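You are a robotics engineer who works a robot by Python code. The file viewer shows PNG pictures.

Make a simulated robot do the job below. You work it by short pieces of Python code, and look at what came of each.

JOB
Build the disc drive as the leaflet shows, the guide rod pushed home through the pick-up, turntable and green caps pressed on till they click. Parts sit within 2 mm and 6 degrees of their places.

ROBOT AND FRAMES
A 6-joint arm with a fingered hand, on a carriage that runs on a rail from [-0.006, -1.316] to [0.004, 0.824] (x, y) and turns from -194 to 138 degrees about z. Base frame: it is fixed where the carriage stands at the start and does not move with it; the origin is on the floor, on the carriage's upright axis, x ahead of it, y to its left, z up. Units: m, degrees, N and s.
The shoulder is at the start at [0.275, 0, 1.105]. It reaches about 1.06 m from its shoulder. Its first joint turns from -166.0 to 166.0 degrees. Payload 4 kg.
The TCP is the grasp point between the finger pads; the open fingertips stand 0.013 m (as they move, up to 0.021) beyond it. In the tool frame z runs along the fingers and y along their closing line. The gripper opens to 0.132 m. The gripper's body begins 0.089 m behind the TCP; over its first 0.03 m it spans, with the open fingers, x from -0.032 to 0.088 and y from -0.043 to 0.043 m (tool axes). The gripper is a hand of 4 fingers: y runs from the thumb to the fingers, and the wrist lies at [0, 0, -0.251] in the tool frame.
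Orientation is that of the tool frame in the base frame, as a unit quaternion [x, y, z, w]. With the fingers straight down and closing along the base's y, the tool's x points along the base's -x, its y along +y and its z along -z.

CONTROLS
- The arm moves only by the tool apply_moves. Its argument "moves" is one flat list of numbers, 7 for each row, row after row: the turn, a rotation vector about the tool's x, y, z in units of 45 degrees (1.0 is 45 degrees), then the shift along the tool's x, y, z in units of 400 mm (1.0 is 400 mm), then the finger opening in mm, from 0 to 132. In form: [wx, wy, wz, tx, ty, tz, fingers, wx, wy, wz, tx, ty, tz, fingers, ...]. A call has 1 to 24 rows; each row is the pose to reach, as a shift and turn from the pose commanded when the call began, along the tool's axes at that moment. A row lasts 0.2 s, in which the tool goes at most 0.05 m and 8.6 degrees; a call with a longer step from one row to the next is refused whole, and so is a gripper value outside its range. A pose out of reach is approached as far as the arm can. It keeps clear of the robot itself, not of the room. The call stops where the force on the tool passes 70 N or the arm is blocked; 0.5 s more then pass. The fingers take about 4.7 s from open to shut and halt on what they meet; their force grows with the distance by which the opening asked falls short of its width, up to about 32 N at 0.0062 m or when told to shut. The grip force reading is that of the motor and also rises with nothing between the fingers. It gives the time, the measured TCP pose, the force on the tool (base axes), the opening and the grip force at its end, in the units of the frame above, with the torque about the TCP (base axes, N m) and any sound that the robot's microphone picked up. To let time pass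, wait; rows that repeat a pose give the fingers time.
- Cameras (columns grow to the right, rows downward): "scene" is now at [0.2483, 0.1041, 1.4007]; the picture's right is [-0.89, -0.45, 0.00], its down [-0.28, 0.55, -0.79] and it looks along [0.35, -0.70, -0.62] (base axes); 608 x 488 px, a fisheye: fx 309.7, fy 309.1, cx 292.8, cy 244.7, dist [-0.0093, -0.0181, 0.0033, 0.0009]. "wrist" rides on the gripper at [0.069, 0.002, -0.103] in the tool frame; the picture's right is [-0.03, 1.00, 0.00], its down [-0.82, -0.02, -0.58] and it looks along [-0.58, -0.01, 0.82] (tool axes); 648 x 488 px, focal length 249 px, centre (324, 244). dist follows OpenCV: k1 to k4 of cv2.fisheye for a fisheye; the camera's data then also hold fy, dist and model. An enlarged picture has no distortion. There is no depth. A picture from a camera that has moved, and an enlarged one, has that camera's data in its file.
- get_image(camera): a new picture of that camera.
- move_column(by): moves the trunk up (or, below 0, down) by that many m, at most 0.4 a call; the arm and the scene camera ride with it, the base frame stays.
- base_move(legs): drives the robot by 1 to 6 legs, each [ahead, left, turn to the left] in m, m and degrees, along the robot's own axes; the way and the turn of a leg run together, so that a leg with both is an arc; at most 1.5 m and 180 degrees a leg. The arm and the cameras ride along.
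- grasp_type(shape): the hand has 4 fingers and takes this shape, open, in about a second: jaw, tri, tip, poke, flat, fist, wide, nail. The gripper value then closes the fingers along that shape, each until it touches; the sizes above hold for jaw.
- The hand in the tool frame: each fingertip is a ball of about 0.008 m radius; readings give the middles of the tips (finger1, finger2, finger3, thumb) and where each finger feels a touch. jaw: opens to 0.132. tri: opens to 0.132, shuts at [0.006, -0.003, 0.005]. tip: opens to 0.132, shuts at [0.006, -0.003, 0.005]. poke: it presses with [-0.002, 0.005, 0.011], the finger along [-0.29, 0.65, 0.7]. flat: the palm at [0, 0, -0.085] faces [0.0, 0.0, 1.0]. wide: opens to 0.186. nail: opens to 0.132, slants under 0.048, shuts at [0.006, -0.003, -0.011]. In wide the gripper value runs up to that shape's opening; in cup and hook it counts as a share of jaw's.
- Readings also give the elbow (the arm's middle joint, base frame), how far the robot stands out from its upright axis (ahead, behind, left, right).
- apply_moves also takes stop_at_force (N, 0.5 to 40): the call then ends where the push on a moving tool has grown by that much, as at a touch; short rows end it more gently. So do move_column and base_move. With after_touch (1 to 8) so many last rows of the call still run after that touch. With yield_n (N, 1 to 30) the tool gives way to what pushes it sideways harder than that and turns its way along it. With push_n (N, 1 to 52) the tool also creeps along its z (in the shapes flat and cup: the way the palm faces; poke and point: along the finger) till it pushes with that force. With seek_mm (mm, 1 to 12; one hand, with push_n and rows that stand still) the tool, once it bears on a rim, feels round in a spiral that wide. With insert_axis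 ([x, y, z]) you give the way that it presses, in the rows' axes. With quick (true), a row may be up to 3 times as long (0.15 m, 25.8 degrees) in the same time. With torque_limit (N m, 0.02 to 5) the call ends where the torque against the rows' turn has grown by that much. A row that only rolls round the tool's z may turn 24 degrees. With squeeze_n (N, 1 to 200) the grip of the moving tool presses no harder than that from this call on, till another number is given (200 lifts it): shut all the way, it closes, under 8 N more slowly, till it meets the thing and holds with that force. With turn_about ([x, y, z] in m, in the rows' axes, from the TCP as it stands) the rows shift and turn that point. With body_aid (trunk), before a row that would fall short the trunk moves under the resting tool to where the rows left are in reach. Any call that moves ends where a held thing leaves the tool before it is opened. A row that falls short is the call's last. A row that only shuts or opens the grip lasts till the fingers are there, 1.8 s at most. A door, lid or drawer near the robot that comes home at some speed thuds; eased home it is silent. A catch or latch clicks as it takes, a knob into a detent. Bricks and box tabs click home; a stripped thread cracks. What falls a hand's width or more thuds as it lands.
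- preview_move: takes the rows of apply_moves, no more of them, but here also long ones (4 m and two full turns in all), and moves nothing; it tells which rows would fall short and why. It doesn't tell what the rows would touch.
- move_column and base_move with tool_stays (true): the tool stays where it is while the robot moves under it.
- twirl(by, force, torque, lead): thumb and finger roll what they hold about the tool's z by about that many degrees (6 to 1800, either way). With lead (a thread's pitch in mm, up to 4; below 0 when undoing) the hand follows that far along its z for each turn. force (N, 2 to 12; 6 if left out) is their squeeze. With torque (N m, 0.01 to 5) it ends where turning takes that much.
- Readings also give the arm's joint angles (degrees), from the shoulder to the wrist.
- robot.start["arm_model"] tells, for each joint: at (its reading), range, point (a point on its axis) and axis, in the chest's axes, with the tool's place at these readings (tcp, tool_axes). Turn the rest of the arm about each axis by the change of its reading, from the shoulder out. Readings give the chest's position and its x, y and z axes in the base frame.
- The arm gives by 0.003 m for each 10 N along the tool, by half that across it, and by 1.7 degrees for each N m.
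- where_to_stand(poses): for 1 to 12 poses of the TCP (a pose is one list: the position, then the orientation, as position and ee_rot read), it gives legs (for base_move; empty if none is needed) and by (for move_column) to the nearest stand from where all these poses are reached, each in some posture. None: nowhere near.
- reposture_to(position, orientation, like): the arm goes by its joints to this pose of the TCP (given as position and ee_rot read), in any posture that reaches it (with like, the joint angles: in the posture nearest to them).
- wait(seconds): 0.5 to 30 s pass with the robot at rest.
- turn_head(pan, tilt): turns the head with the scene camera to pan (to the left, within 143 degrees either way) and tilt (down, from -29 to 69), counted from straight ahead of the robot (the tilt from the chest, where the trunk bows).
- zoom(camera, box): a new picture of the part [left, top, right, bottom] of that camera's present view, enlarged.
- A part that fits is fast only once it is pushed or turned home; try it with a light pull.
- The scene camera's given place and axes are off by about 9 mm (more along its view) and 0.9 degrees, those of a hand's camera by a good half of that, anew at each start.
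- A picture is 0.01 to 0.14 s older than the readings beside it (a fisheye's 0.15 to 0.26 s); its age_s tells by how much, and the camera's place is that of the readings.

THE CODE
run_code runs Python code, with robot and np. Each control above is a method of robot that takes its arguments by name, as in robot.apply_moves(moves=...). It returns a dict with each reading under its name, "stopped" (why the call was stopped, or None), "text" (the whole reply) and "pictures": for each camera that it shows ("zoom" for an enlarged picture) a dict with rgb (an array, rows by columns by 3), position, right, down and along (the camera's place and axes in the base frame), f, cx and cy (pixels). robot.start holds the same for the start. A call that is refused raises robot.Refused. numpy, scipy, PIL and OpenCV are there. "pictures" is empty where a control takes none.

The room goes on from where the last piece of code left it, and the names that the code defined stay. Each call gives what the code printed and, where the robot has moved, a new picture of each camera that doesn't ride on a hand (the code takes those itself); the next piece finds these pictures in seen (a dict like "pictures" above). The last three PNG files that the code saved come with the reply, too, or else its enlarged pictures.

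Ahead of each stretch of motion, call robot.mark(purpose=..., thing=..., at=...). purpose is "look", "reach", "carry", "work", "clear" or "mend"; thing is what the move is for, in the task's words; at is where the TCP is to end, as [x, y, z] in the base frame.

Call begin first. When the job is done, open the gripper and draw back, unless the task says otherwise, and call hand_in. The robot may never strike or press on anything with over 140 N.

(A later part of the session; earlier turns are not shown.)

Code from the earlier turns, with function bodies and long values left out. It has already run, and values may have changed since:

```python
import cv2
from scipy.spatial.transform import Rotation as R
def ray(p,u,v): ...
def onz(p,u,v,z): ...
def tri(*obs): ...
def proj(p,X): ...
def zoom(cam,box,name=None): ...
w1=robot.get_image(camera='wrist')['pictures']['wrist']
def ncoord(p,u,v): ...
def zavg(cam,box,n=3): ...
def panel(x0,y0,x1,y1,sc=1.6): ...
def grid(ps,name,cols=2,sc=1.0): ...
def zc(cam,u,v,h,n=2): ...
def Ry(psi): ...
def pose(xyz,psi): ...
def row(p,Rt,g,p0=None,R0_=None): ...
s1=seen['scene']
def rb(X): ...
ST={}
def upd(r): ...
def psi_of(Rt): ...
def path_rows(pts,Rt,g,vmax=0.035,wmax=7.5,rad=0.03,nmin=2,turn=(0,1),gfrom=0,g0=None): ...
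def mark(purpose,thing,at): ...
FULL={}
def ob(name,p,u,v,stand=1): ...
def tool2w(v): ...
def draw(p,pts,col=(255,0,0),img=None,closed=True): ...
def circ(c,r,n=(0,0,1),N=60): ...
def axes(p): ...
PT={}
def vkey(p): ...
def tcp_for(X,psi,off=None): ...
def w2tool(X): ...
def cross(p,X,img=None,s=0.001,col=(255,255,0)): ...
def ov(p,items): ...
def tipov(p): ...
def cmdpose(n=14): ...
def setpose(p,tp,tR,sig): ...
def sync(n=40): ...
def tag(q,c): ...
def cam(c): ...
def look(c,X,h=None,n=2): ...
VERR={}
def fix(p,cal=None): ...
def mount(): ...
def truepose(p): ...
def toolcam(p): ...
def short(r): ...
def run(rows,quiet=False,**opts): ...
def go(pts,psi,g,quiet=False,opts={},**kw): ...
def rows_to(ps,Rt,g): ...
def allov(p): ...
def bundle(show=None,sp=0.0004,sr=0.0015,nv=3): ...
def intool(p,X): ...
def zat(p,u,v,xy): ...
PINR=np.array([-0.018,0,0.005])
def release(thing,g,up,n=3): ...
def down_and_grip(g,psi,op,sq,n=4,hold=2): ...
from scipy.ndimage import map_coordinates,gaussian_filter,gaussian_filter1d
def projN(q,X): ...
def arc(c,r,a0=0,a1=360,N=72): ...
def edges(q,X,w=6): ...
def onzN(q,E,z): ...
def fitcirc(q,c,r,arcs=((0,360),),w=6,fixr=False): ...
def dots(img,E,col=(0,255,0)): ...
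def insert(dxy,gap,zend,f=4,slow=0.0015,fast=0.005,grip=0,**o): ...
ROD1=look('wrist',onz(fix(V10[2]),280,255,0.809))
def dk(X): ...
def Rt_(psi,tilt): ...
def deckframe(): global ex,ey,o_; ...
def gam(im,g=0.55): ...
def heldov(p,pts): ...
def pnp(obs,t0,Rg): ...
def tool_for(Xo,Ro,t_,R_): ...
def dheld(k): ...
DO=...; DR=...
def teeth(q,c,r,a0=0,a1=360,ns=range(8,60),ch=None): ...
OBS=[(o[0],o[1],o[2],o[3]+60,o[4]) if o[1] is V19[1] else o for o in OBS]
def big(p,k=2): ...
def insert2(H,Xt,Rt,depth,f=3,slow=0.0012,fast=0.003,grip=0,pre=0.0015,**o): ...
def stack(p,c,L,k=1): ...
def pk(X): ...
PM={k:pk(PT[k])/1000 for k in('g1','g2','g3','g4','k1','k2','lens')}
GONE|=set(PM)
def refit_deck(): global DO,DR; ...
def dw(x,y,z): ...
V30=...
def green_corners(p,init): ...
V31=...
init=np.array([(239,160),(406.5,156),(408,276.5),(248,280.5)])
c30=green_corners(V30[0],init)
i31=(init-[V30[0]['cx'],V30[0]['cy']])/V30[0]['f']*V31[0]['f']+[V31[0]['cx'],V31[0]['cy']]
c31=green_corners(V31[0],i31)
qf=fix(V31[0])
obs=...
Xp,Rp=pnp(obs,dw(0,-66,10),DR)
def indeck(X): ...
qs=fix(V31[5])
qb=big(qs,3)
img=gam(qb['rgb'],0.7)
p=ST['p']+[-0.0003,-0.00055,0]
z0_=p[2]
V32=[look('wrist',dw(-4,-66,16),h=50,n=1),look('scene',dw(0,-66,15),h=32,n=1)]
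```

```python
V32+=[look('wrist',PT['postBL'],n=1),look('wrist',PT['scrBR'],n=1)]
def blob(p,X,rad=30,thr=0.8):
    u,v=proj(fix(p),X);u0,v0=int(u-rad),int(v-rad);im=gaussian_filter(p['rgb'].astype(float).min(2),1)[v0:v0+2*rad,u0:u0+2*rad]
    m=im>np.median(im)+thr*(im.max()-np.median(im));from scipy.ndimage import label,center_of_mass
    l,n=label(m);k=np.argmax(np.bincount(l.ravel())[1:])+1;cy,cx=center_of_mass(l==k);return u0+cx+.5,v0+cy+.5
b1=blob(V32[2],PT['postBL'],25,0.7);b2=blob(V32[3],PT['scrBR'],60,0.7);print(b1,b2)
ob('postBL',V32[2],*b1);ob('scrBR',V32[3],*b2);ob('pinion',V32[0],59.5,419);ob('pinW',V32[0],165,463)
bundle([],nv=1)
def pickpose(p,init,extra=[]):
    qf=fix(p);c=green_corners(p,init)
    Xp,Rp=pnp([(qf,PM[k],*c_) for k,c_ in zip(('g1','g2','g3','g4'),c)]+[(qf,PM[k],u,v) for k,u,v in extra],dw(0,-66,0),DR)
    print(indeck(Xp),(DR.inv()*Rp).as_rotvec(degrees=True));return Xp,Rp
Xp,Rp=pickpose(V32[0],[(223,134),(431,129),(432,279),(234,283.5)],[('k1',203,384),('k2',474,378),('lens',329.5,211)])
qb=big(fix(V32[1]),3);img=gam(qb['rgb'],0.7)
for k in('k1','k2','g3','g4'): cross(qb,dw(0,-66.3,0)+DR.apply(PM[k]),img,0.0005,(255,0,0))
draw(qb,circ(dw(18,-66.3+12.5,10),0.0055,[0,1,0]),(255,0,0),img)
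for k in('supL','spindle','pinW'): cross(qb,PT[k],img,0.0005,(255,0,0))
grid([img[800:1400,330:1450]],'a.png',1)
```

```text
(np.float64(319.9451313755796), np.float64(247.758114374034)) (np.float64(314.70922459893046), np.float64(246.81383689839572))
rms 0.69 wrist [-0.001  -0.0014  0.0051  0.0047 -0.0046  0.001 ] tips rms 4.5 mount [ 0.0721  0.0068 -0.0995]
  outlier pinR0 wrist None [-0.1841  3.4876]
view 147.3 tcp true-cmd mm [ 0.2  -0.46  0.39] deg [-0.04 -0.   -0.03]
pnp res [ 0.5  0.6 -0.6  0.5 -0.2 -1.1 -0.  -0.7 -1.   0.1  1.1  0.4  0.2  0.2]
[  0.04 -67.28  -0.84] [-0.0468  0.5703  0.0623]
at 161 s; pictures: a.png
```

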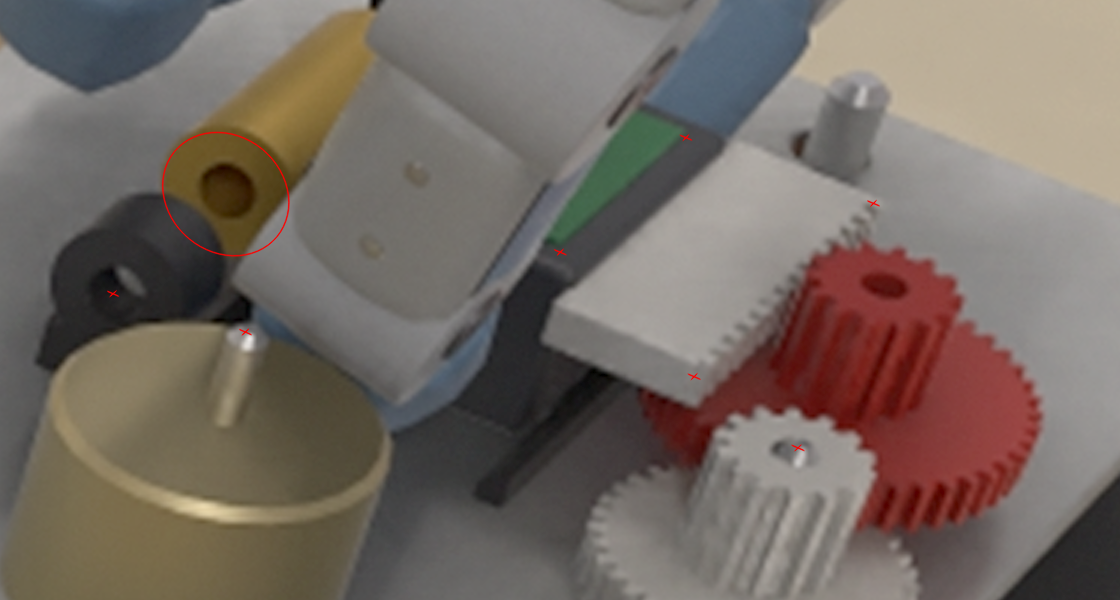

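```python
release('pick-up',31,0.034,n=4)
V33=[look('wrist',dw(2,-66,12),h=52),look('wrist',PT['postBL']),look('wrist',PT['scrBR']),look('scene',dw(0,-66,10),h=32)]
grid([gam(allov(p)[:488],0.8) for p in V33],'a.png')
```

```text
time_s: 163.9 | position: [0.5409, -0.6444, 0.8986] | force: [-0.4, -0.4, -0.8] | wrist_torque: [0.02, -0.01, -0.03] | opening: 0.03 | gripper_force: 0.0 | stopped: None
   cmd [ 0.5391 -0.6438  0.8994] psi -180.48 zaxis [ 0.2602 -0.0022] tips [[18.0, 24.0, 5.2], [-18.0, 23.1, 5.1], [-18.0, -24.0, 6.1], [18.0, -24.0, 6.2]]
at 164 s; pictures: scene, a.png
```

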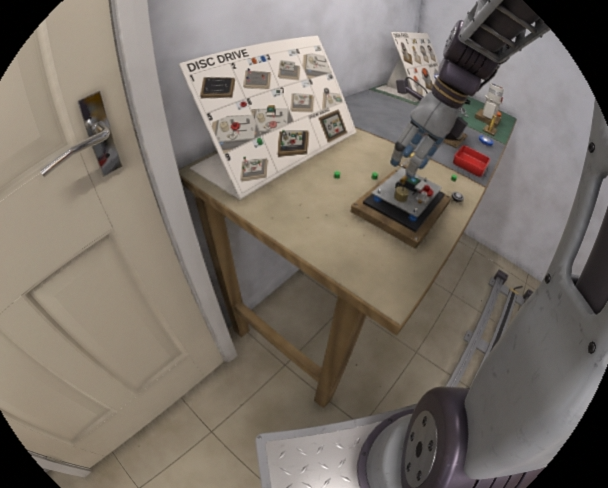

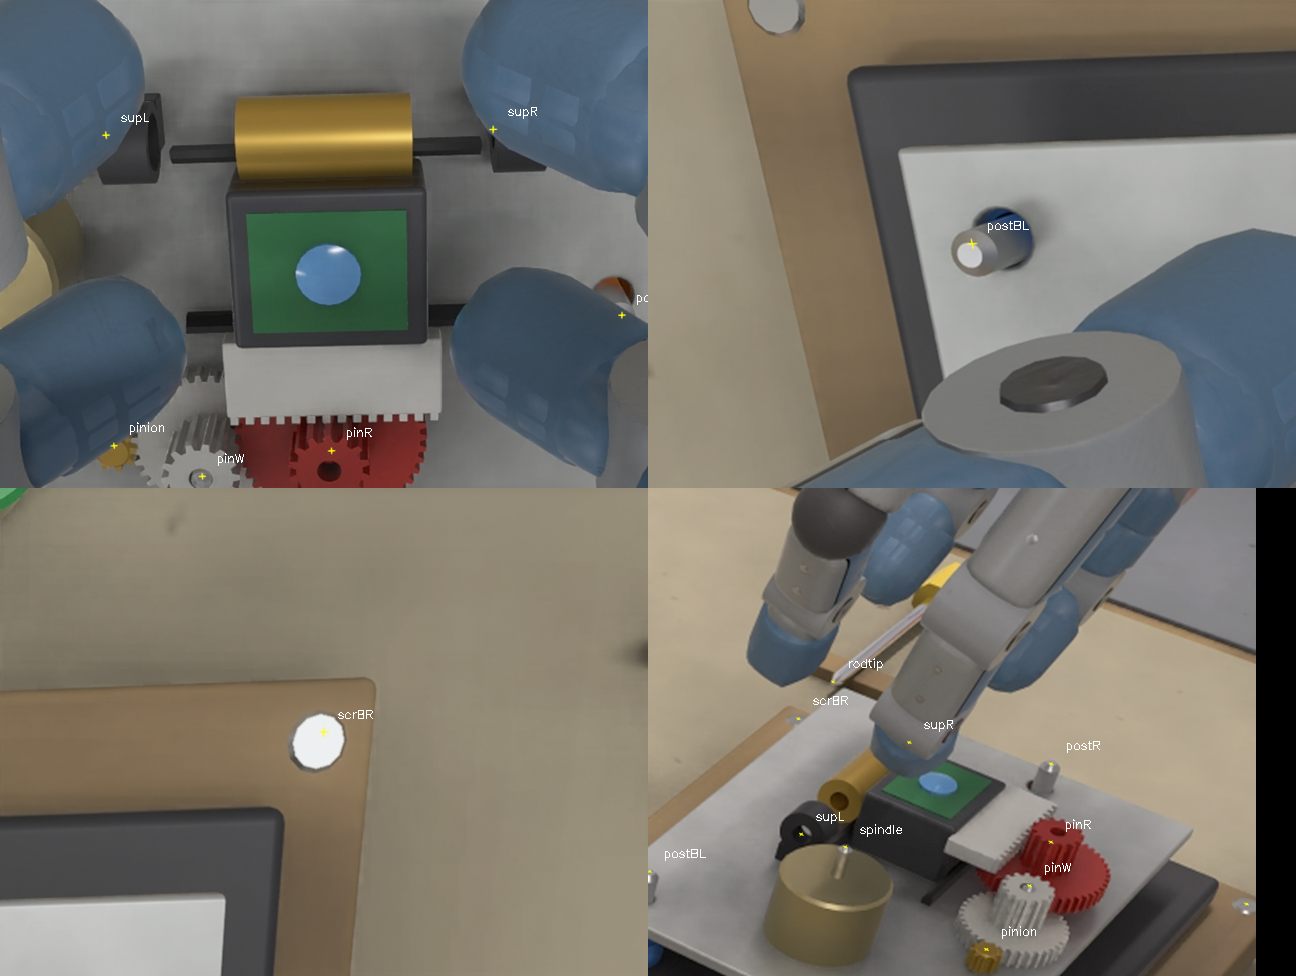

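```python
ob('postBL',V33[1],*blob(V33[1],PT['postBL'],30,0.7));ob('scrBR',V33[2],*blob(V33[2],PT['scrBR'],60,0.7));ob('pinion',V33[0],114,454);ob('pinW',V33[0],200,482)
RZ=V31[3]
for k,a_,b_,c_ in [('knob_c',(311,245),(355,708),None),('kn1',(378,214),(349,751),None),('kn2',(362,268),(323,727),None),('kn3',(553,206),(261,815),None),('kn4',(537,260),(237,781),None),('speck6',(420,380),(164,727),None)]:
    ob(k,RZ,*a_);ob(k,ROD1,*b_)
bundle(['knob_c','kn1','kn2','kn3','kn4','speck6','rodtip'],nv=1)
Xp,Rp=pickpose(V33[0],[(247,214),(407,210),(407,329),(254,333)],[('k1',228,418),('k2',440,413),('lens',328.5,274.5)])
RZ2=look('wrist',PT['knob_c']+[0,-0.008,0]);RZ3=look('wrist',PT['rodtip'])
grid([allov(big(RZ))[250:738,480:1128],allov(big(ROD1))[250:738,300:948],allov(RZ2),allov(RZ3)],'a.png')
```

```text
rms 4.16 wrist [ 0.0016 -0.0019  0.0054  0.0048 -0.0043  0.0009] tips rms 4.6 mount [ 0.0719  0.0069 -0.0998]
  outlier pinR0 wrist None [-0.2431  3.5733]
  outlier blue2 scene None [-17.5936  25.4765]
  outlier blue2 wrist None [ 72.5237 -34.5348]
  outlier knob_c wrist 123.1 [8.8184 1.5738]
  outlier knob_c wrist 42.5 [ 2.7199 -9.6861]
  outlier kn1 wrist 123.1 [7.1306 1.6601]
  outlier kn1 wrist 42.5 [  2.9082 -10.3221]
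  outlier kn4 wrist 123.1 [-7.3272 -2.2307]
  outlier kn4 wrist 42.5 [-4.0116 27.5765]
knob_c [ 0.5947 -0.8116  0.8224]
kn1 [ 0.5971 -0.816   0.8236]
kn2 [ 0.5923 -0.8145  0.8245]
kn3 [ 0.5974 -0.8322  0.8236]
kn4 [ 0.5926 -0.8303  0.8251]
speck6 [ 0.5815 -0.8262  0.8223]
rodtip [ 0.5956 -0.7598  0.8087]
view 163.9 tcp true-cmd mm [ 0.77 -0.38  0.19] deg [-0.08 -0.08 -0.1 ]
pnp res [ 0.8  0.3 -0.6  0.4 -0.2 -0.6 -0.  -0.2 -1.  -0.1  1.1  0.1 -0.1  0.1]
[ -0.61 -66.93  -1.41] [ 0.3325  1.0917 -0.2227]
at 164 s; pictures: a.png
```

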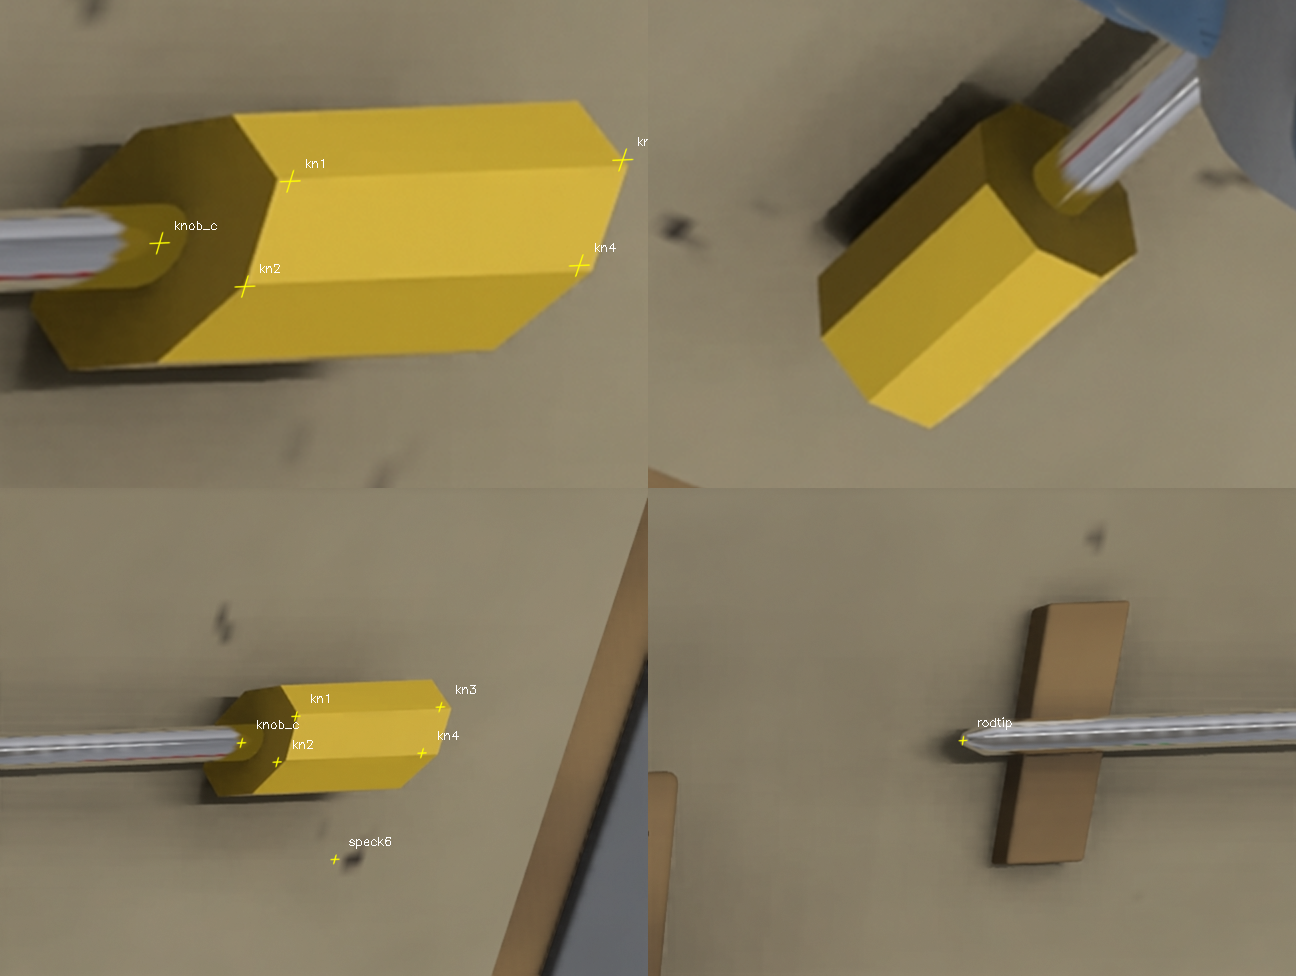

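```python
OBS=[o for o in OBS if o[1] is not ROD1]
for k,a_,b_ in [('knob_c',(355,218),(243,255)),('kn1',(376.5,263.5),(296,227)),('kn2',(344,248),(287,274)),('kn3',(291.5,339),(451,219)),('kn4',(260.5,326.5),(438,265)),('speck6',(164,239),(352,372))]:
    ob(k,ROD1,*a_);ob(k,RZ2,*b_);PT.pop(k)
ob('rodtip',RZ3,315,252);VERR.pop(vkey(ROD1))
bundle(['knob_c','kn1','kn2','kn3','kn4','speck6','rodtip','supL','supR'],nv=1);refit_deck()
Xp,Rp=pickpose(V33[0],[(247,214),(407,210),(407,329),(254,333)],[('k1',228,418),('k2',440,413),('lens',328.5,274.5)])
print('lens tri',indeck(tri((fix(V33[0]),328.5,274.5),(fix(V33[3]),290,295))[0]))
d=PT['rodtip']-PT['knob_c'];print(d,np.degrees(np.arctan2(d[1],d[0])))
```

```text
rms 0.70 wrist [-0.0005 -0.0012  0.0052  0.0047 -0.0046  0.0009] tips rms 4.6 mount [ 0.0721  0.0067 -0.0996]
  outlier pinR0 wrist None [-0.2015  3.4998]
knob_c [ 0.5957 -0.823   0.8085]
kn1 [ 0.5981 -0.8229  0.8149]
kn2 [ 0.593  -0.8231  0.8148]
kn3 [ 0.5982 -0.8411  0.8148]
kn4 [ 0.5931 -0.841   0.815 ]
speck6 [ 0.5814 -0.8457  0.8026]
rodtip [ 0.5956 -0.759   0.8091]
supL [ 0.5404 -0.613   0.8552]
supR [ 0.5394 -0.6674  0.8558]
view 163.9 tcp true-cmd mm [ 0.84 -0.26 -0.13] deg [-0.04 -0.08 -0.04]
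deck [ 0.5225 -0.5769  0.846 ] -0.5265437403273997 [-0.   0.   0.  -0.1  0.1 -0.1  0.1  0.1 -0.4 -0.   0.1 -0.1 -0.2  0.1  0.6  0.3 -0.4 -0.1]
pnp res [ 0.8  0.3 -0.6  0.4 -0.2 -0.6 -0.  -0.2 -1.  -0.1  1.1  0.1 -0.1  0.1]
[ -0.56 -66.92  -1.81] [ 0.3319  1.2071 -0.161 ]
lens tri [  0.39 -67.12  16.91]
[-0.0001  0.0639  0.0006] 90.0974685087358
at 164 s; pictures: none, as the robot has not moved
```

```python
hm=tri((s1,418,148),(w1,257,398));print('horn mouth',hm)
KN=(PT['kn1']+PT['kn2'])/2+[0,-0.0095,0]
g=tcp_for([*KN[:2],0.8124],-269.9,PINR)
assert np.linalg.norm(hm[0][:2]-(g[:2]+[0,-0.09]))>0.13
rows=path_rows([[g[0],g[1],0.893],g+[0,0,0.02]],Ry(-269.9),21,rad=0.05,turn=(0,0.9),wmax=8.2)
print(len(rows)//7,robot.preview_move(moves=rows)['text'])
mark('reach','guide rod',g)
r=run(rows)
V34=[look('wrist',PT['knob_c']+[0,0.016,0],h=46),look('scene',PT['knob_c']+[0,0.03,0],h=30),FULL['wrist_raw'],look('wrist',PT['supR'])]
grid([gam(allov(p)[:488],0.8) for p in V34],'a.png')
```

```text
horn mouth (array([ 0.603 , -1.1123,  0.9726]), [0.001, 0.001])
16 every row is in reach
fingertips at the last pose, as now bent (base frame): [[0.571, -0.869, 0.833], [0.572, -0.833, 0.833], [0.619, -0.833, 0.832], [0.619, -0.869, 0.832]]
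time_s: 167.5 | position: [0.596, -0.8518, 0.8366] | force: [0.9, -0.3, -0.3] | wrist_torque: [-0.01, 0.0, 0.0] | opening: 0.0202 | gripper_force: 0.1 | stopped: None
   cmd [ 0.5956 -0.8508  0.8377] psi -269.85 zaxis [-0.0018 -0.002 ] tips [[17.8, 18.0, 5.1], [-18.2, 18.1, 5.1], [-18.1, -19.0, 5.2], [17.8, -17.8, 5.2]]
at 168 s; pictures: scene, a.png
```

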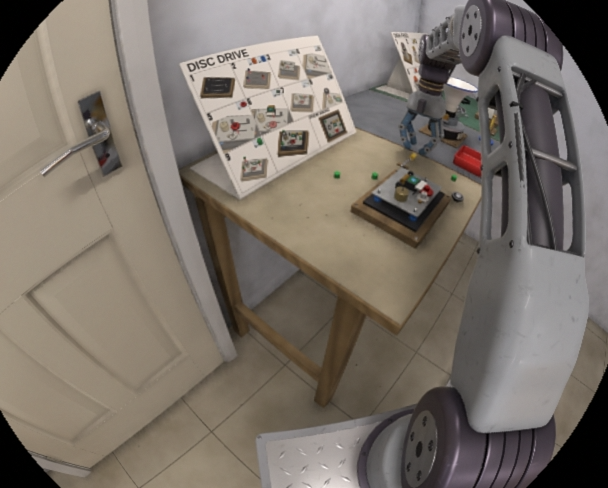

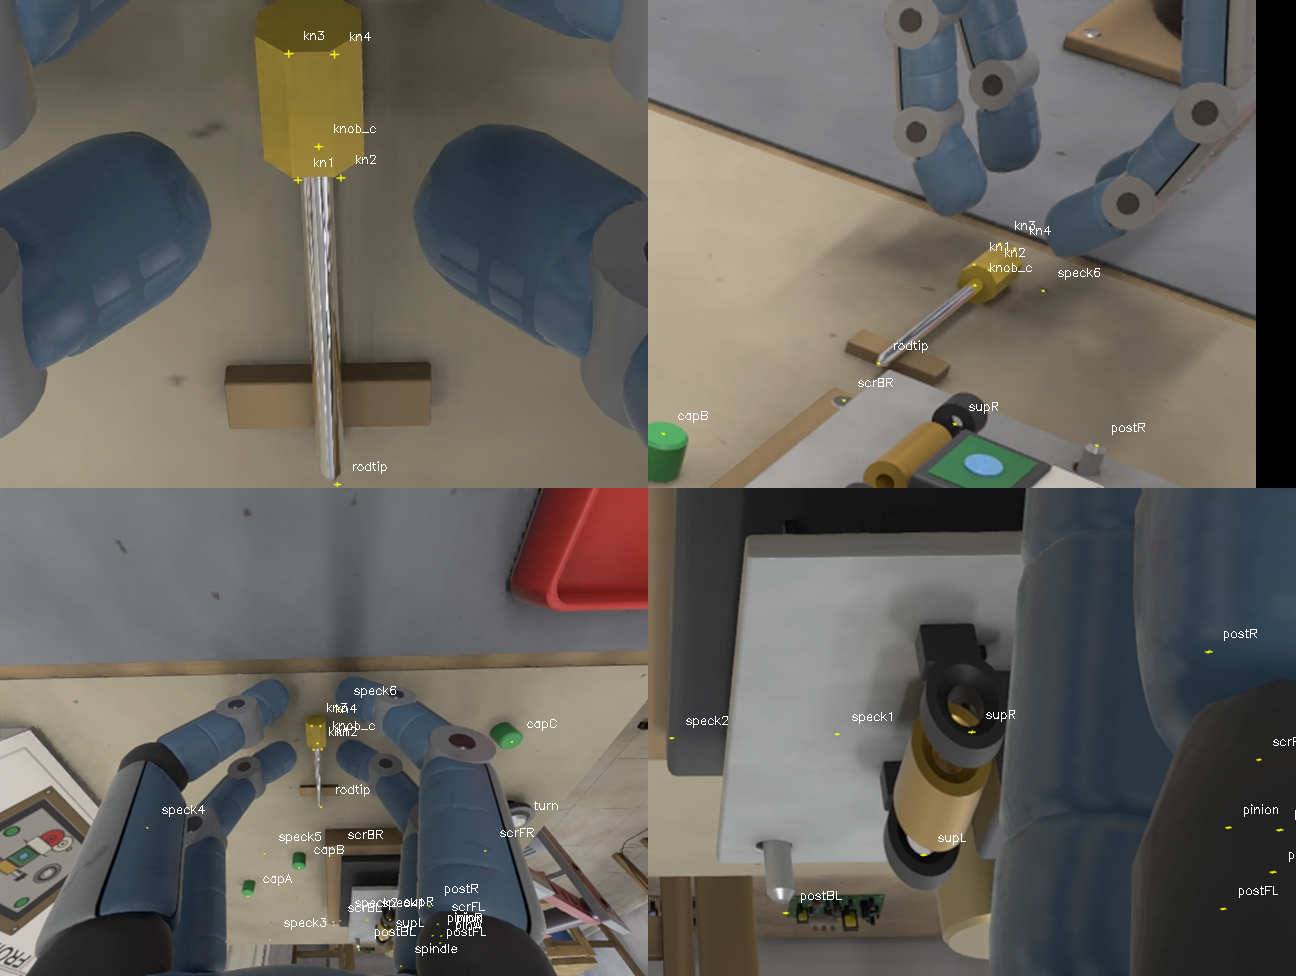

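```python
for k,u_,v_ in[('kn3',286,52),('kn4',331,50),('kn1',293,178),('kn2',335,177),('rodtip',331,481)]: ob(k,V34[0],u_,v_)
ob('postBL',V34[3],133,413)
bundle(['kn1','rodtip'],nv=1)
KN=(PT['kn1']+PT['kn2'])/2+[0,-0.0095,0]
X=tool2w(intool(V34[0],KN));print(X-KN)
g=tcp_for([*X[:2],0.8124],-269.9,PINR)
r=down_and_grip(g,-269.9,21,14)
RODK=['knob_c','kn1','kn2','kn3','kn4','rodtip'];GONE|=set(RODK)|{'speck1','speck2','speck3'}
V35=[look('wrist',PT['knob_c']+[0,0.014,0],h=56,n=1),look('scene',PT['knob_c']+[0,0.03,0],h=30,n=1)]
def ptsov(p,L):
    q=fix(p);img=p['rgb'].copy()
    for X in L: cross(q,X,img,0.0005,(255,0,0))
    return img
grid([gam(ptsov(p,[PT[k] for k in RODK])[:488],0.8) for p in V35],'a.png')
```

```text
rms 0.70 wrist [-0.0017 -0.0008  0.005   0.0046 -0.0047  0.0009] tips rms 4.7 mount [ 0.0722  0.0067 -0.0995]
  outlier pinR0 wrist None [-0.184   3.5121]
kn1 [ 0.5982 -0.8227  0.8151]
rodtip [ 0.5957 -0.7589  0.8093]
view 167.5 tcp true-cmd mm [-0.37  0.26  0.46] deg [0.13 0.06 0.05]
[ 0.0004 -0.0003 -0.0005]
time_s: 170.1 | position: [0.5963, -0.8514, 0.8193] | force: [-0.3, -0.2, 3.2] | mean force: [0.12, 0.08, 0.67] | wrist_torque: [0.07, 0.04, 0.0] | opening: 0.0016 | gripper_force: 2.8 | touch: [-, [-0.0174, 0.0068, 0.0078], [-0.0192, -0.0041, 0.0076], -] | stopped: None
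   cmd [ 0.596  -0.8505  0.8173] psi -269.94 zaxis [ 0.0016 -0.0003] tips [[17.9, 6.0, 3.9], [-18.1, 11.1, 5.0], [-18.0, -9.0, 5.0], [18.0, -5.0, 4.0]]
at 170 s; pictures: scene, a.png
```

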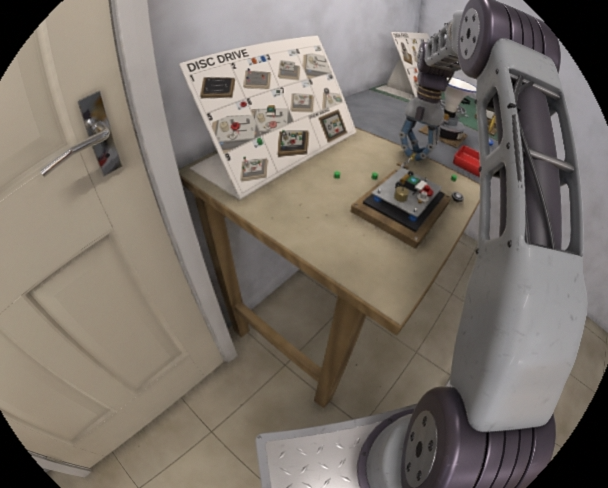

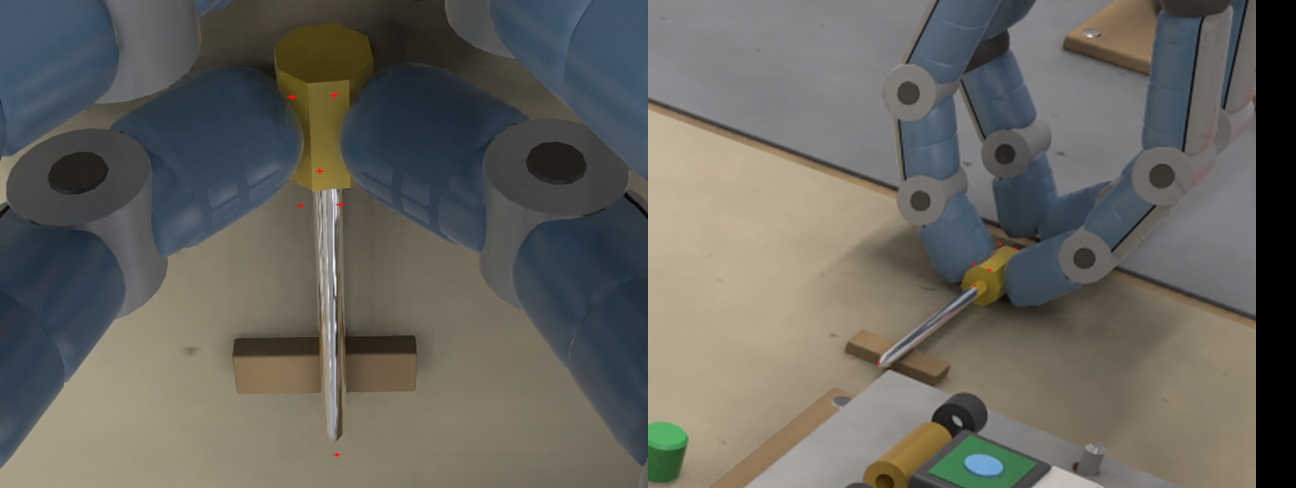

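```python
mark('carry','guide rod',dw(18,-97.8-64-9.5-18-8,20))
p=ST['p'].copy()
r=run(rows_to([p+[0,0,d] for d in(0.0015,0.004,0.008,0.012)],ST['R'],0))
V36=[look('wrist',PT['knob_c']+[0,0.014,0.012],h=56,n=1),look('scene',PT['knob_c']+[0,0.03,0],h=30,n=1)]
grid([gam(ptsov(p,[PT[k]+[0,0,0.012] for k in RODK])[:488],0.8) for p in V36],'a.png')
```

```text
time_s: 171.4 | position: [0.5967, -0.8504, 0.83] | force: [0.1, -1.1, 1.0] | wrist_torque: [0.02, -0.01, -0.02] | opening: 0.0019 | gripper_force: 3.4 | stopped: None
   cmd [ 0.5959 -0.8504  0.8294] psi -269.91 zaxis [-0.0001  0.0001] tips [[18.1, 7.0, 4.1], [-17.9, 7.9, 4.1], [-17.9, -5.9, 4.1], [18.0, -6.9, 4.1]]
at 171 s; pictures: scene, a.png
```

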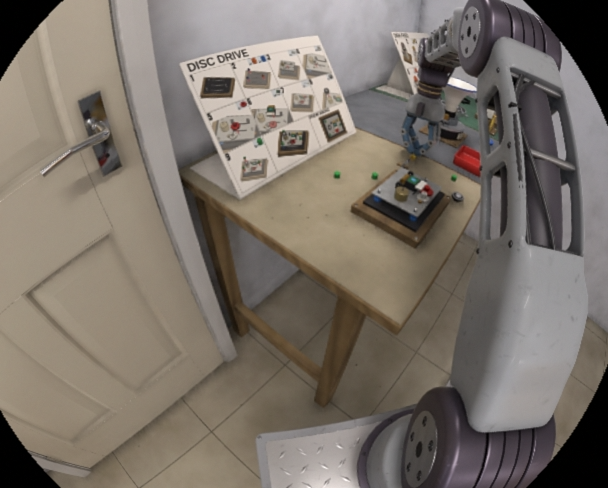

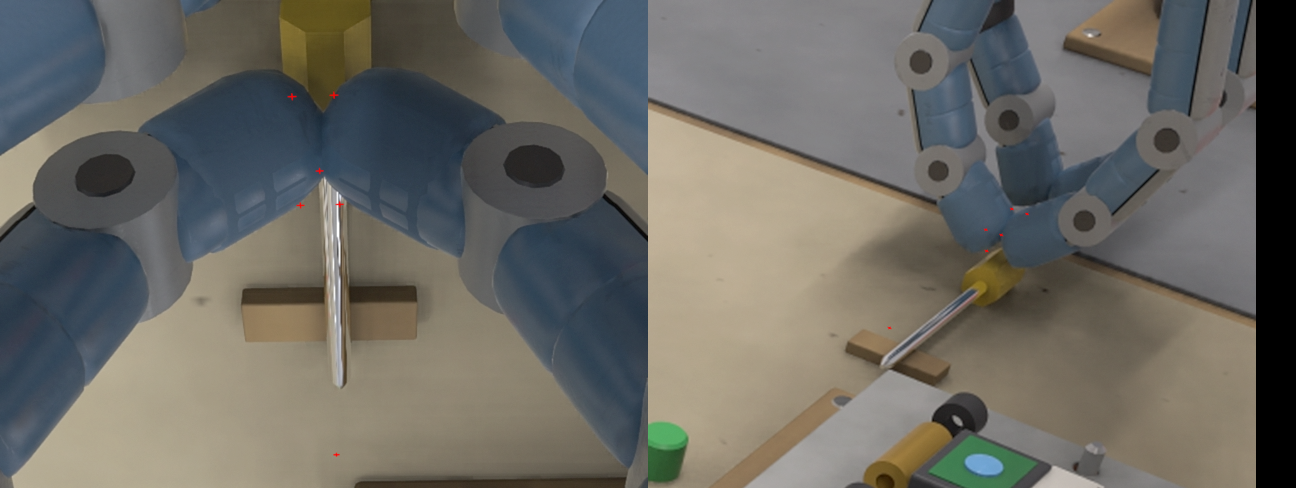

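```python
for k,a_,b_,c_ in[('blk1',(225,382),(233,356),(243,305)),('blk2',(431,378),(416,352),(417,302)),('blk3',(430,424),(415,390),(416,338)),('blk4',(229,429),(237,393),(246,341))]:
    X=onz(fix(V34[0]),*a_,0.8066);print(k,(onz(fix(V35[0]),*b_,0.8066)-X)*1000,(onz(fix(V36[0]),*c_,0.8066)-X)*1000)
mark('mend','guide rod',[0.595,-0.8505,0.812])
r=upd(robot.grasp_type(shape='nail'));short(r);sync();print(ST['p'],ST['tips'])
p=ST['p'].copy()
r=run(rows_to([p]*3,ST['R'],22))
V37=[look('wrist',PT['knob_c']+[0,0.008,0.004],h=58),look('scene',PT['knob_c']+[0,0.01,0.01],h=30)]
grid([gam(tipov(p)[:548],0.8) for p in V37],'a.png')
```

```text
blk1 [ 0.6894 -3.6782  0.    ] [ 0.1757 -1.6318  0.    ]
blk2 [ 1.5011 -3.9152  0.    ] [ 0.6514 -1.5877  0.    ]
blk3 [ 1.5201 -4.2428  0.    ] [ 0.6767 -2.2427  0.    ]
blk4 [ 0.6381 -4.4664  0.    ] [ 0.1986 -2.5103  0.    ]
time_s: 172.3 | position: [0.5968, -0.8511, 0.8301] | force: [0.0, -0.2, -0.4] | wrist_torque: [0.01, 0.0, 0.03] | opening: 0.1225 | gripper_force: 0.1 | stopped: None
[ 0.596  -0.8502  0.8296] [[ 0.0182  0.0739  0.0053]
 [-0.0178  0.073   0.0052]
 [-0.0179 -0.0739  0.0062]
 [ 0.0182 -0.0739  0.0053]]
time_s: 175.4 | position: [0.5968, -0.8511, 0.8301] | force: [0.5, -0.4, 0.2] | mean force: [0.0, -0.13, -0.03] | wrist_torque: [-0.01, 0.0, -0.05] | opening: 0.0205 | gripper_force: 0.0 | stopped: None
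   cmd [ 0.5959 -0.8504  0.8293] psi -269.90 zaxis [0.0001 0.0015] tips [[18.1, 18.1, -10.9], [-18.1, 18.9, -10.9], [-18.0, -19.1, -10.8], [18.0, -19.0, -10.9]]
at 175 s; pictures: scene, a.png
```

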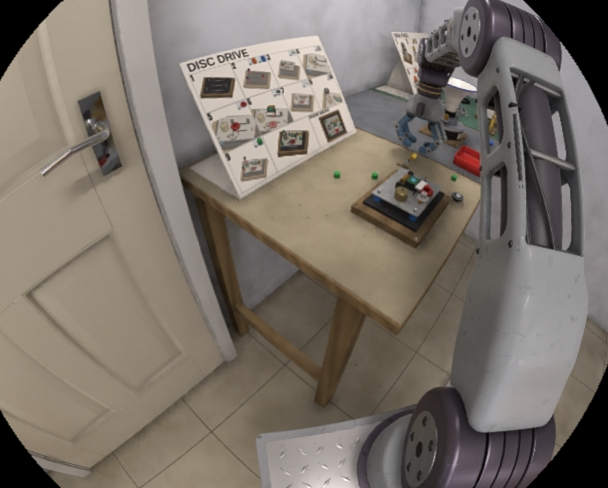

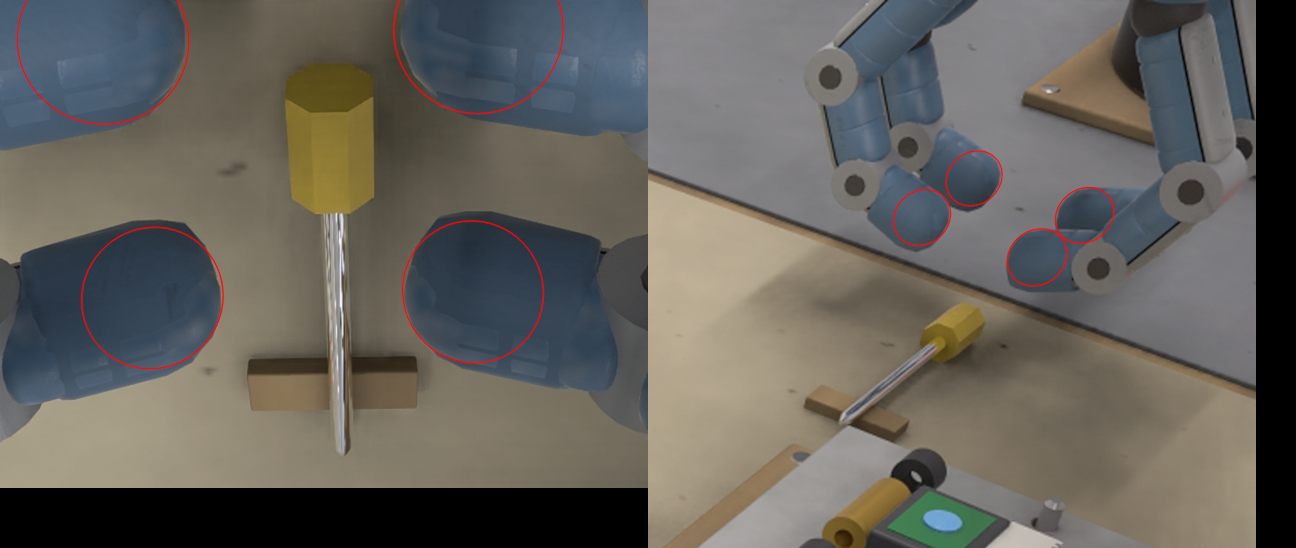

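```python
for k,a_,b_,c_ in[('blk1',(225,382),(481,113),(248,374)),('blk2',(431,378),(435,372),(418,371)),('blk3',(430,424),(359,375),(416,407)),('blk4',(229,429),(403,116),(251,410)),('speck7',(178,380),(447,51),(209,371)),('speck8',(207,129),None,(232,169))]:
    ob(k,V34[0],*a_);ob(k,V37[0],*c_)
    if b_: ob(k,RZ3,*b_)
    GONE.add(k)
ob('speck8',RZ2,223,136);ob('speck8',RZ,285,114)
V37b=[look('wrist',PT['capC']),look('wrist',PT['capB']),look('wrist',PT['supR'])]
bundle(['blk1','speck8'],nv=2)
q=fix(V37[0]);K=[onz(q,*uv,0.8149) for uv in[(313,213),(353,212),(307,113),(351,112)]];print(np.array(K),onz(q,344,456,0.809))
print(tri((q,344,456),(fix(V37[1]),194,423)))
grid([allov(p) for p in V37b],'a.png',3)
```

```text
rms 0.69 wrist [-0.0019 -0.0007  0.005   0.0046 -0.0047  0.0009] tips rms 4.7 mount [ 0.0722  0.0067 -0.0995]
  outlier pinR0 wrist None [-0.1792  3.5037]
blk1 [ 0.6108 -0.7782  0.8066]
speck8 [ 0.6097 -0.8213  0.8029]
view 167.5 tcp true-cmd mm [-0.32  0.18  0.36] deg [0.13 0.06 0.05]
view 175.4 tcp true-cmd mm [-0.08  0.25  0.16] deg [ 0.04  0.   -0.  ]
[[ 0.5969 -0.8225  0.8149]
 [ 0.5912 -0.8225  0.8149]
 [ 0.5969 -0.8403  0.8149]
 [ 0.591  -0.8403  0.8149]] [ 0.5945 -0.7578  0.809 ]
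(array([ 0.5941, -0.7582,  0.8092]), [0.0003, 0.0003])
at 175 s; pictures: a.png
```

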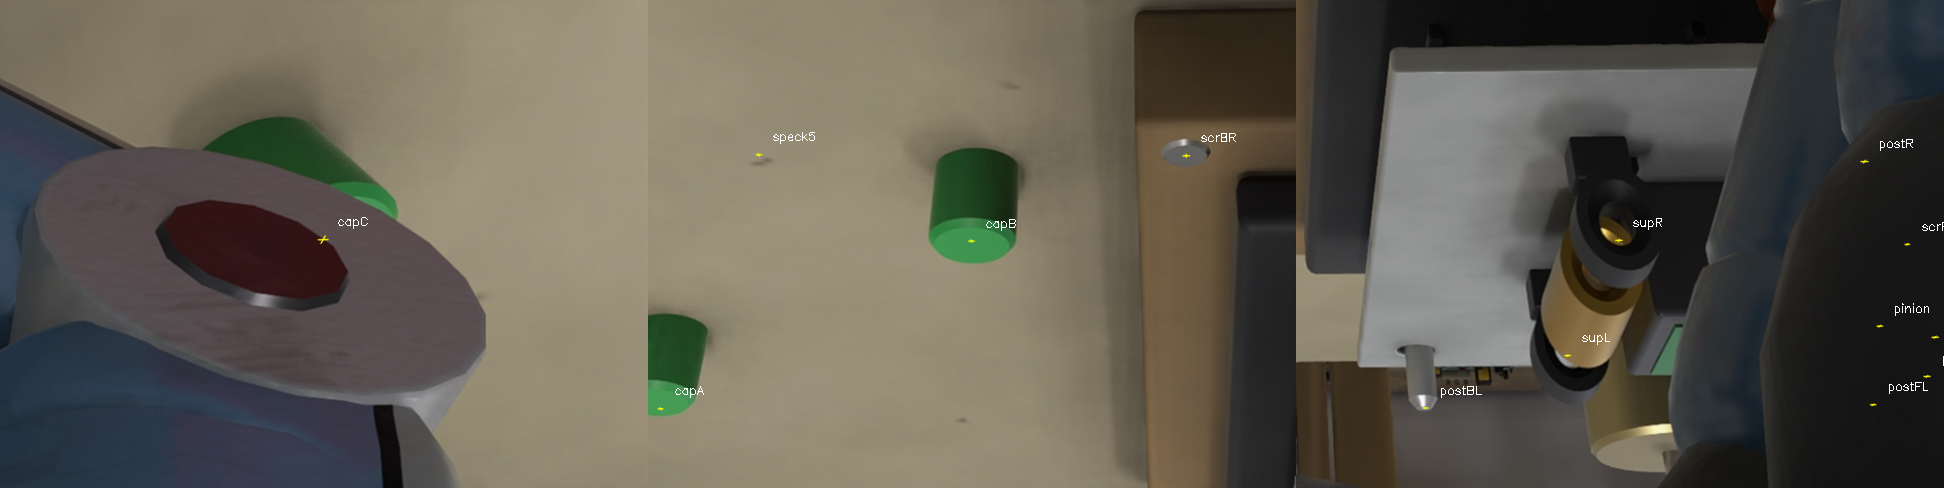

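```python
X=tool2w(intool(V37[0],[0.594,-0.832,0.809]))
g=tcp_for([*X[:2],0.8],-270.2,PINR)
r=run(rows_to([[g[0],g[1],z] for z in(0.825,0.817,0.809,0.8045,0.8035)],-270.2,22))
p=ST['p'].copy()
r=run(rows_to([p]*3,ST['R'],22),push_n=3)
p=ST['p'].copy()
r=run(rows_to([p]*2,ST['R'],0),push_n=3,squeeze_n=5)
V38=[look('wrist',PT['knob_c']+[0,0.014,0],h=60,n=1),look('scene',PT['knob_c']+[0,0.01,0],h=28,n=1)]
grid([gam(tipov(p)[:488],0.8) for p in V38],'a.png')
```

```text
time_s: 176.8 | position: [0.594, -0.8492, 0.8043] | force: [-0.4, 0.2, -0.7] | wrist_torque: [-0.01, -0.01, 0.01] | opening: 0.0205 | gripper_force: 0.0 | stopped: None
   cmd [ 0.5941 -0.8504  0.8034] psi -270.29 zaxis [ 0.0011 -0.001 ] tips [[18.0, 19.0, -11.1], [-18.0, 19.0, -11.1], [-18.0, -19.0, -11.1], [18.0, -19.1, -11.0]]
time_s: 177.8 | position: [0.5952, -0.8504, 0.7996] | force: [0.2, 0.3, -0.2] | mean force: [-0.08, -0.21, 0.06] | wrist_torque: [0.01, 0.02, 0.03] | opening: 0.0205 | gripper_force: 0.0 | stopped: None
   cmd [ 0.5936 -0.8502  0.7999] psi -270.23 zaxis [ 0.0002 -0.0009] tips [[17.9, 19.0, -11.1], [-18.0, 19.0, -10.8], [-18.1, -19.0, -10.9], [17.9, -19.0, -11.0]]
time_s: 180.0 | position: [0.5944, -0.8501, 0.7983] | force: [0.1, 1.1, 0.4] | mean force: [-0.62, -0.55, 0.43] | wrist_torque: [0.03, -0.01, 0.02] | opening: 0.0029 | gripper_force: 4.5 | touch: [-, [-0.0179, 0.0067, -0.0108], [-0.018, -0.0074, -0.0109], -] | stopped in row 2: the held thing left the tool; the commanded pose is now the measured one | stopped: stopped in row 2: the held thing left the tool; the commanded pose is now the measured one
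   cmd [ 0.5943 -0.8502  0.7982] psi -270.22 zaxis [-0.0008  0.0031] tips [[17.9, 5.1, -11.2], [-18.0, 11.0, -11.1], [-17.9, -13.0, -11.2], [18.0, -6.9, -12.2]]
at 180 s; pictures: scene, a.png
```

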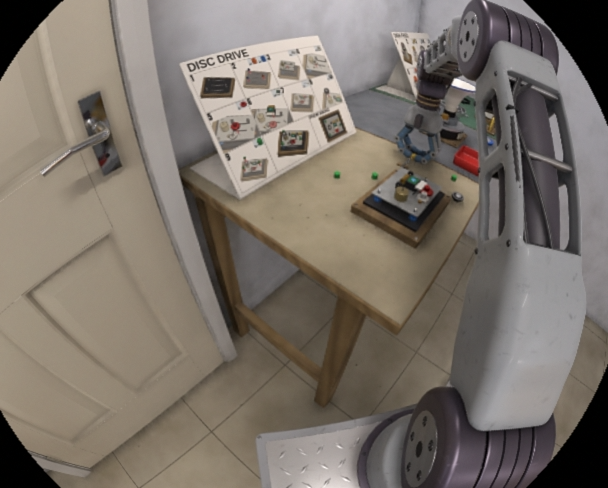

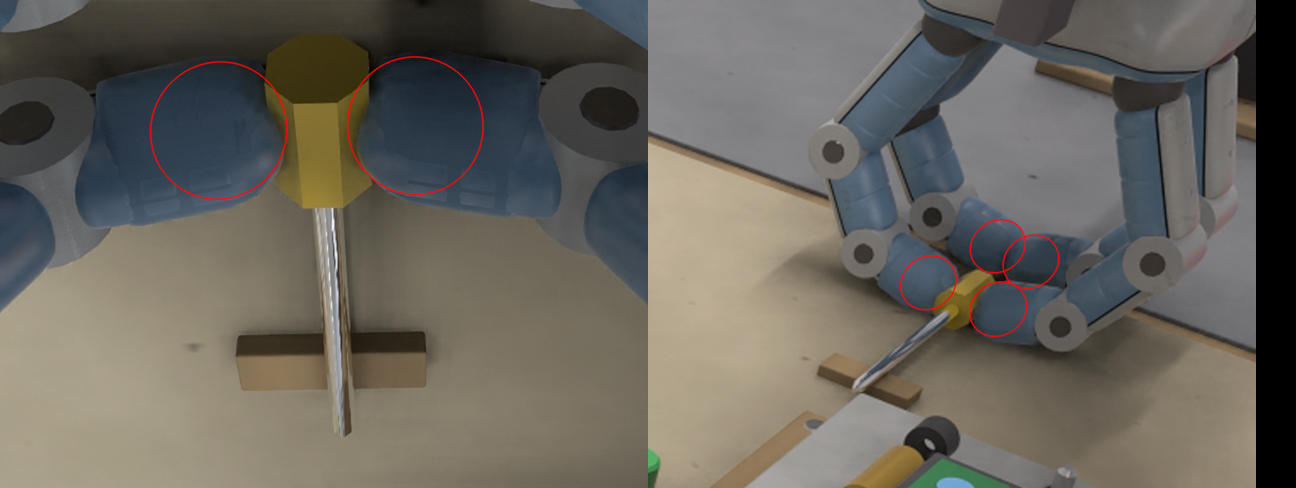

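```python
mark('carry','guide rod',dw(18,-97.8-64-9.5-18-8,-1))
p=ST['p'].copy()
r=run(rows_to([p+[0,0,d] for d in(0.002,0.006,0.012,0.018)],-270.2,0),squeeze_n=8)
V39=[look('wrist',PT['knob_c']+[0,0.014,0.018],h=60,n=1),look('scene',PT['knob_c']+[0,0.01,0.01],h=28,n=1)]
grid([gam(tipov(p)[:488],0.8) for p in V39],'a.png')
```

```text
time_s: 181.3 | position: [0.5942, -0.8501, 0.8163] | force: [1.0, -0.1, 0.3] | wrist_torque: [0.01, -0.02, 0.0] | opening: 0.0034 | gripper_force: 2.5 | touch: [-, [-0.0181, 0.005, -0.0106], [-0.0184, -0.0072, -0.0106], -] | stopped: None
   cmd [ 0.5944 -0.8502  0.8164] psi -270.22 zaxis [0.001 0.   ] tips [[18.1, 5.1, -11.1], [-18.1, 12.1, -11.1], [-18.0, -12.9, -11.0], [18.0, -7.9, -11.0]]
at 181 s; pictures: scene, a.png
```

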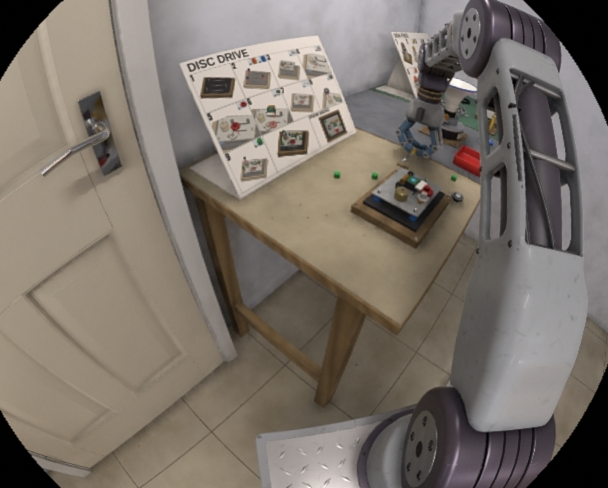

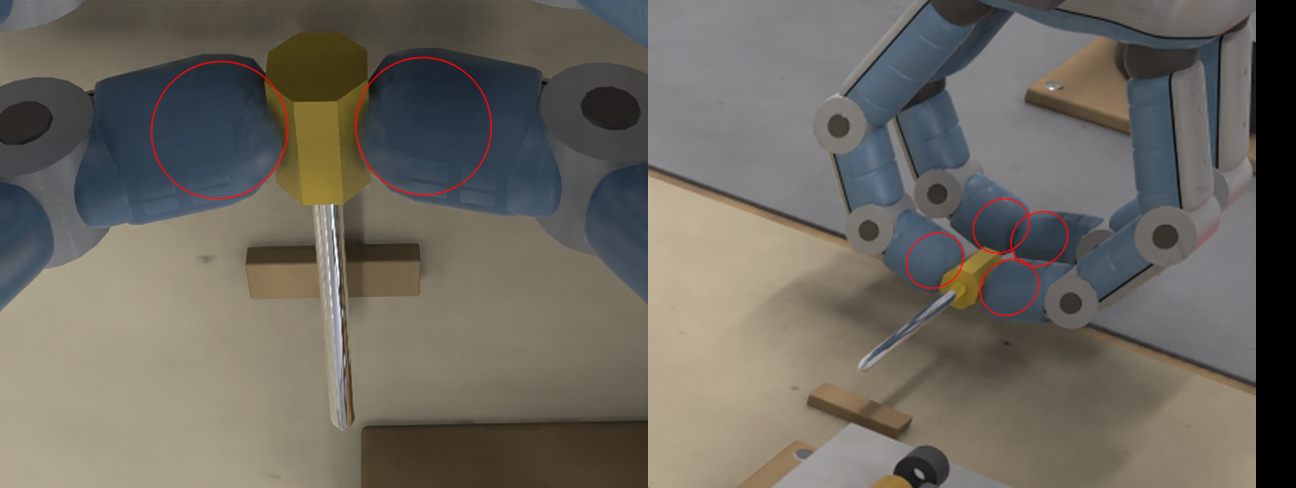

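```python
RM={'kn1':(2.55,0,6.1),'kn2':(-2.55,0,6.1),'kn3':(2.55,-18,6.1),'kn4':(-2.55,-18,6.1),'kb3':(2.55,-18,-6.1),'kb4':(-2.55,-18,-6.1),'c':(0,0,0),'tip':(0,63.9,0)}
RM={k:np.array(v)/1000 for k,v in RM.items()}
qf=fix(V39[0]);qs=fix(V39[1])
ow=[(qf,RM['kn1'],304,205),(qf,RM['kn2'],342,204),(qf,RM['kn3'],295,102),(qf,RM['kn4'],338,101),(qf,RM['kb3'],297,32),(qf,RM['kb4'],337,31),(qf,RM['tip'],343.5,430)]
for O_ in (ow,ow+[(qs,RM['tip'],212,370),(qs,RM['c'],310,292)]):
    Xr,Rr=pnp(O_,PT['knob_c']+[0,0,0.018],R.identity());print(w2tool(Xr),w2tool(Xr+Rr.apply(RM['tip'])),Rr.as_rotvec(degrees=True))
kc=w2tool(Xr);kt=w2tool(Xr+Rr.apply(RM['tip']))
AXD=DR.apply([0,1,0]);ENT=dw(18,-97.8,9.7)
def rod_tool(kc,kt,gap,Rnow):
    d=Rnow.apply(kt-kc);d/=np.linalg.norm(d);v=np.cross(d,AXD);Rt=R.from_rotvec(v/np.linalg.norm(v)*np.arcsin(np.linalg.norm(v)))*Rnow
    return ENT-gap*AXD-Rt.apply(kt),Rt
g,Rt=rod_tool(kc,kt,0.015,ST['R']);print(g,psi_of(Rt),Rt.apply([0,0,1]))
if abs(Rt.apply([0,0,1])[1])<0.06:
    r=go([[ST['p'][0]-0.015,ST['p'][1]+0.005,g[2]+0.004],g-0.03*AXD+[0,0,0.002],g],Rt,0,rad=0.025,vmax=0.022)
    V40=[look('wrist',tool2w(kc)+0.028*AXD,h=80),look('wrist',ENT-0.005*AXD),look('scene',ENT-0.02*AXD,h=28),FULL['wrist_raw']]
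    grid([gam(ptsov(p,[tool2w(kc),tool2w(kt),ENT,PT['postBL'],PT['postR'],PT['scrBR'],PT['supR']])[:548],0.75) for p in V40],'a.png')
```

```text
pnp res [-0.6  0.4  1.9 -0.1 -1.3 -0.2 -0.1 -0.8 -0.1  0.8  0.6  0.3 -0.4 -0.2]
[-0.0279 -0.0007 -0.0086] [-0.0918 -0.0007 -0.0085] [-0.153  -1.1308 -0.2298]
pnp res [-0.4  0.7  2.5  0.3 -1.5 -0.2  0.  -0.8 -0.1  0.   1.  -0.5  1.2 -0.2 -2.7 -0.5 -2.1 -2.1]
[-0.0273 -0.0006 -0.0092] [-0.0912 -0.0004 -0.0088] [-0.3509 -0.9398 -0.0681]
[ 0.538  -0.781   0.8463] -270.6759784780936 [ 0.0011  0.0061 -1.    ]
time_s: 183.2 | position: [0.5385, -0.7803, 0.8449] | force: [-0.2, 0.6, -1.0] | wrist_torque: [-0.02, 0.0, 0.01] | opening: 0.0034 | gripper_force: 3.2 | touch: [-, [-0.0179, 0.0052, -0.011], [-0.0179, -0.0069, -0.0111], -] | stopped: None
   cmd [ 0.5381 -0.781   0.8463] psi -270.68 zaxis [0.001  0.0049] tips [[18.0, 5.0, -11.0], [-18.1, 12.1, -11.2], [-18.0, -13.0, -11.0], [18.0, -8.0, -11.0]]
at 183 s; pictures: scene, a.png
```

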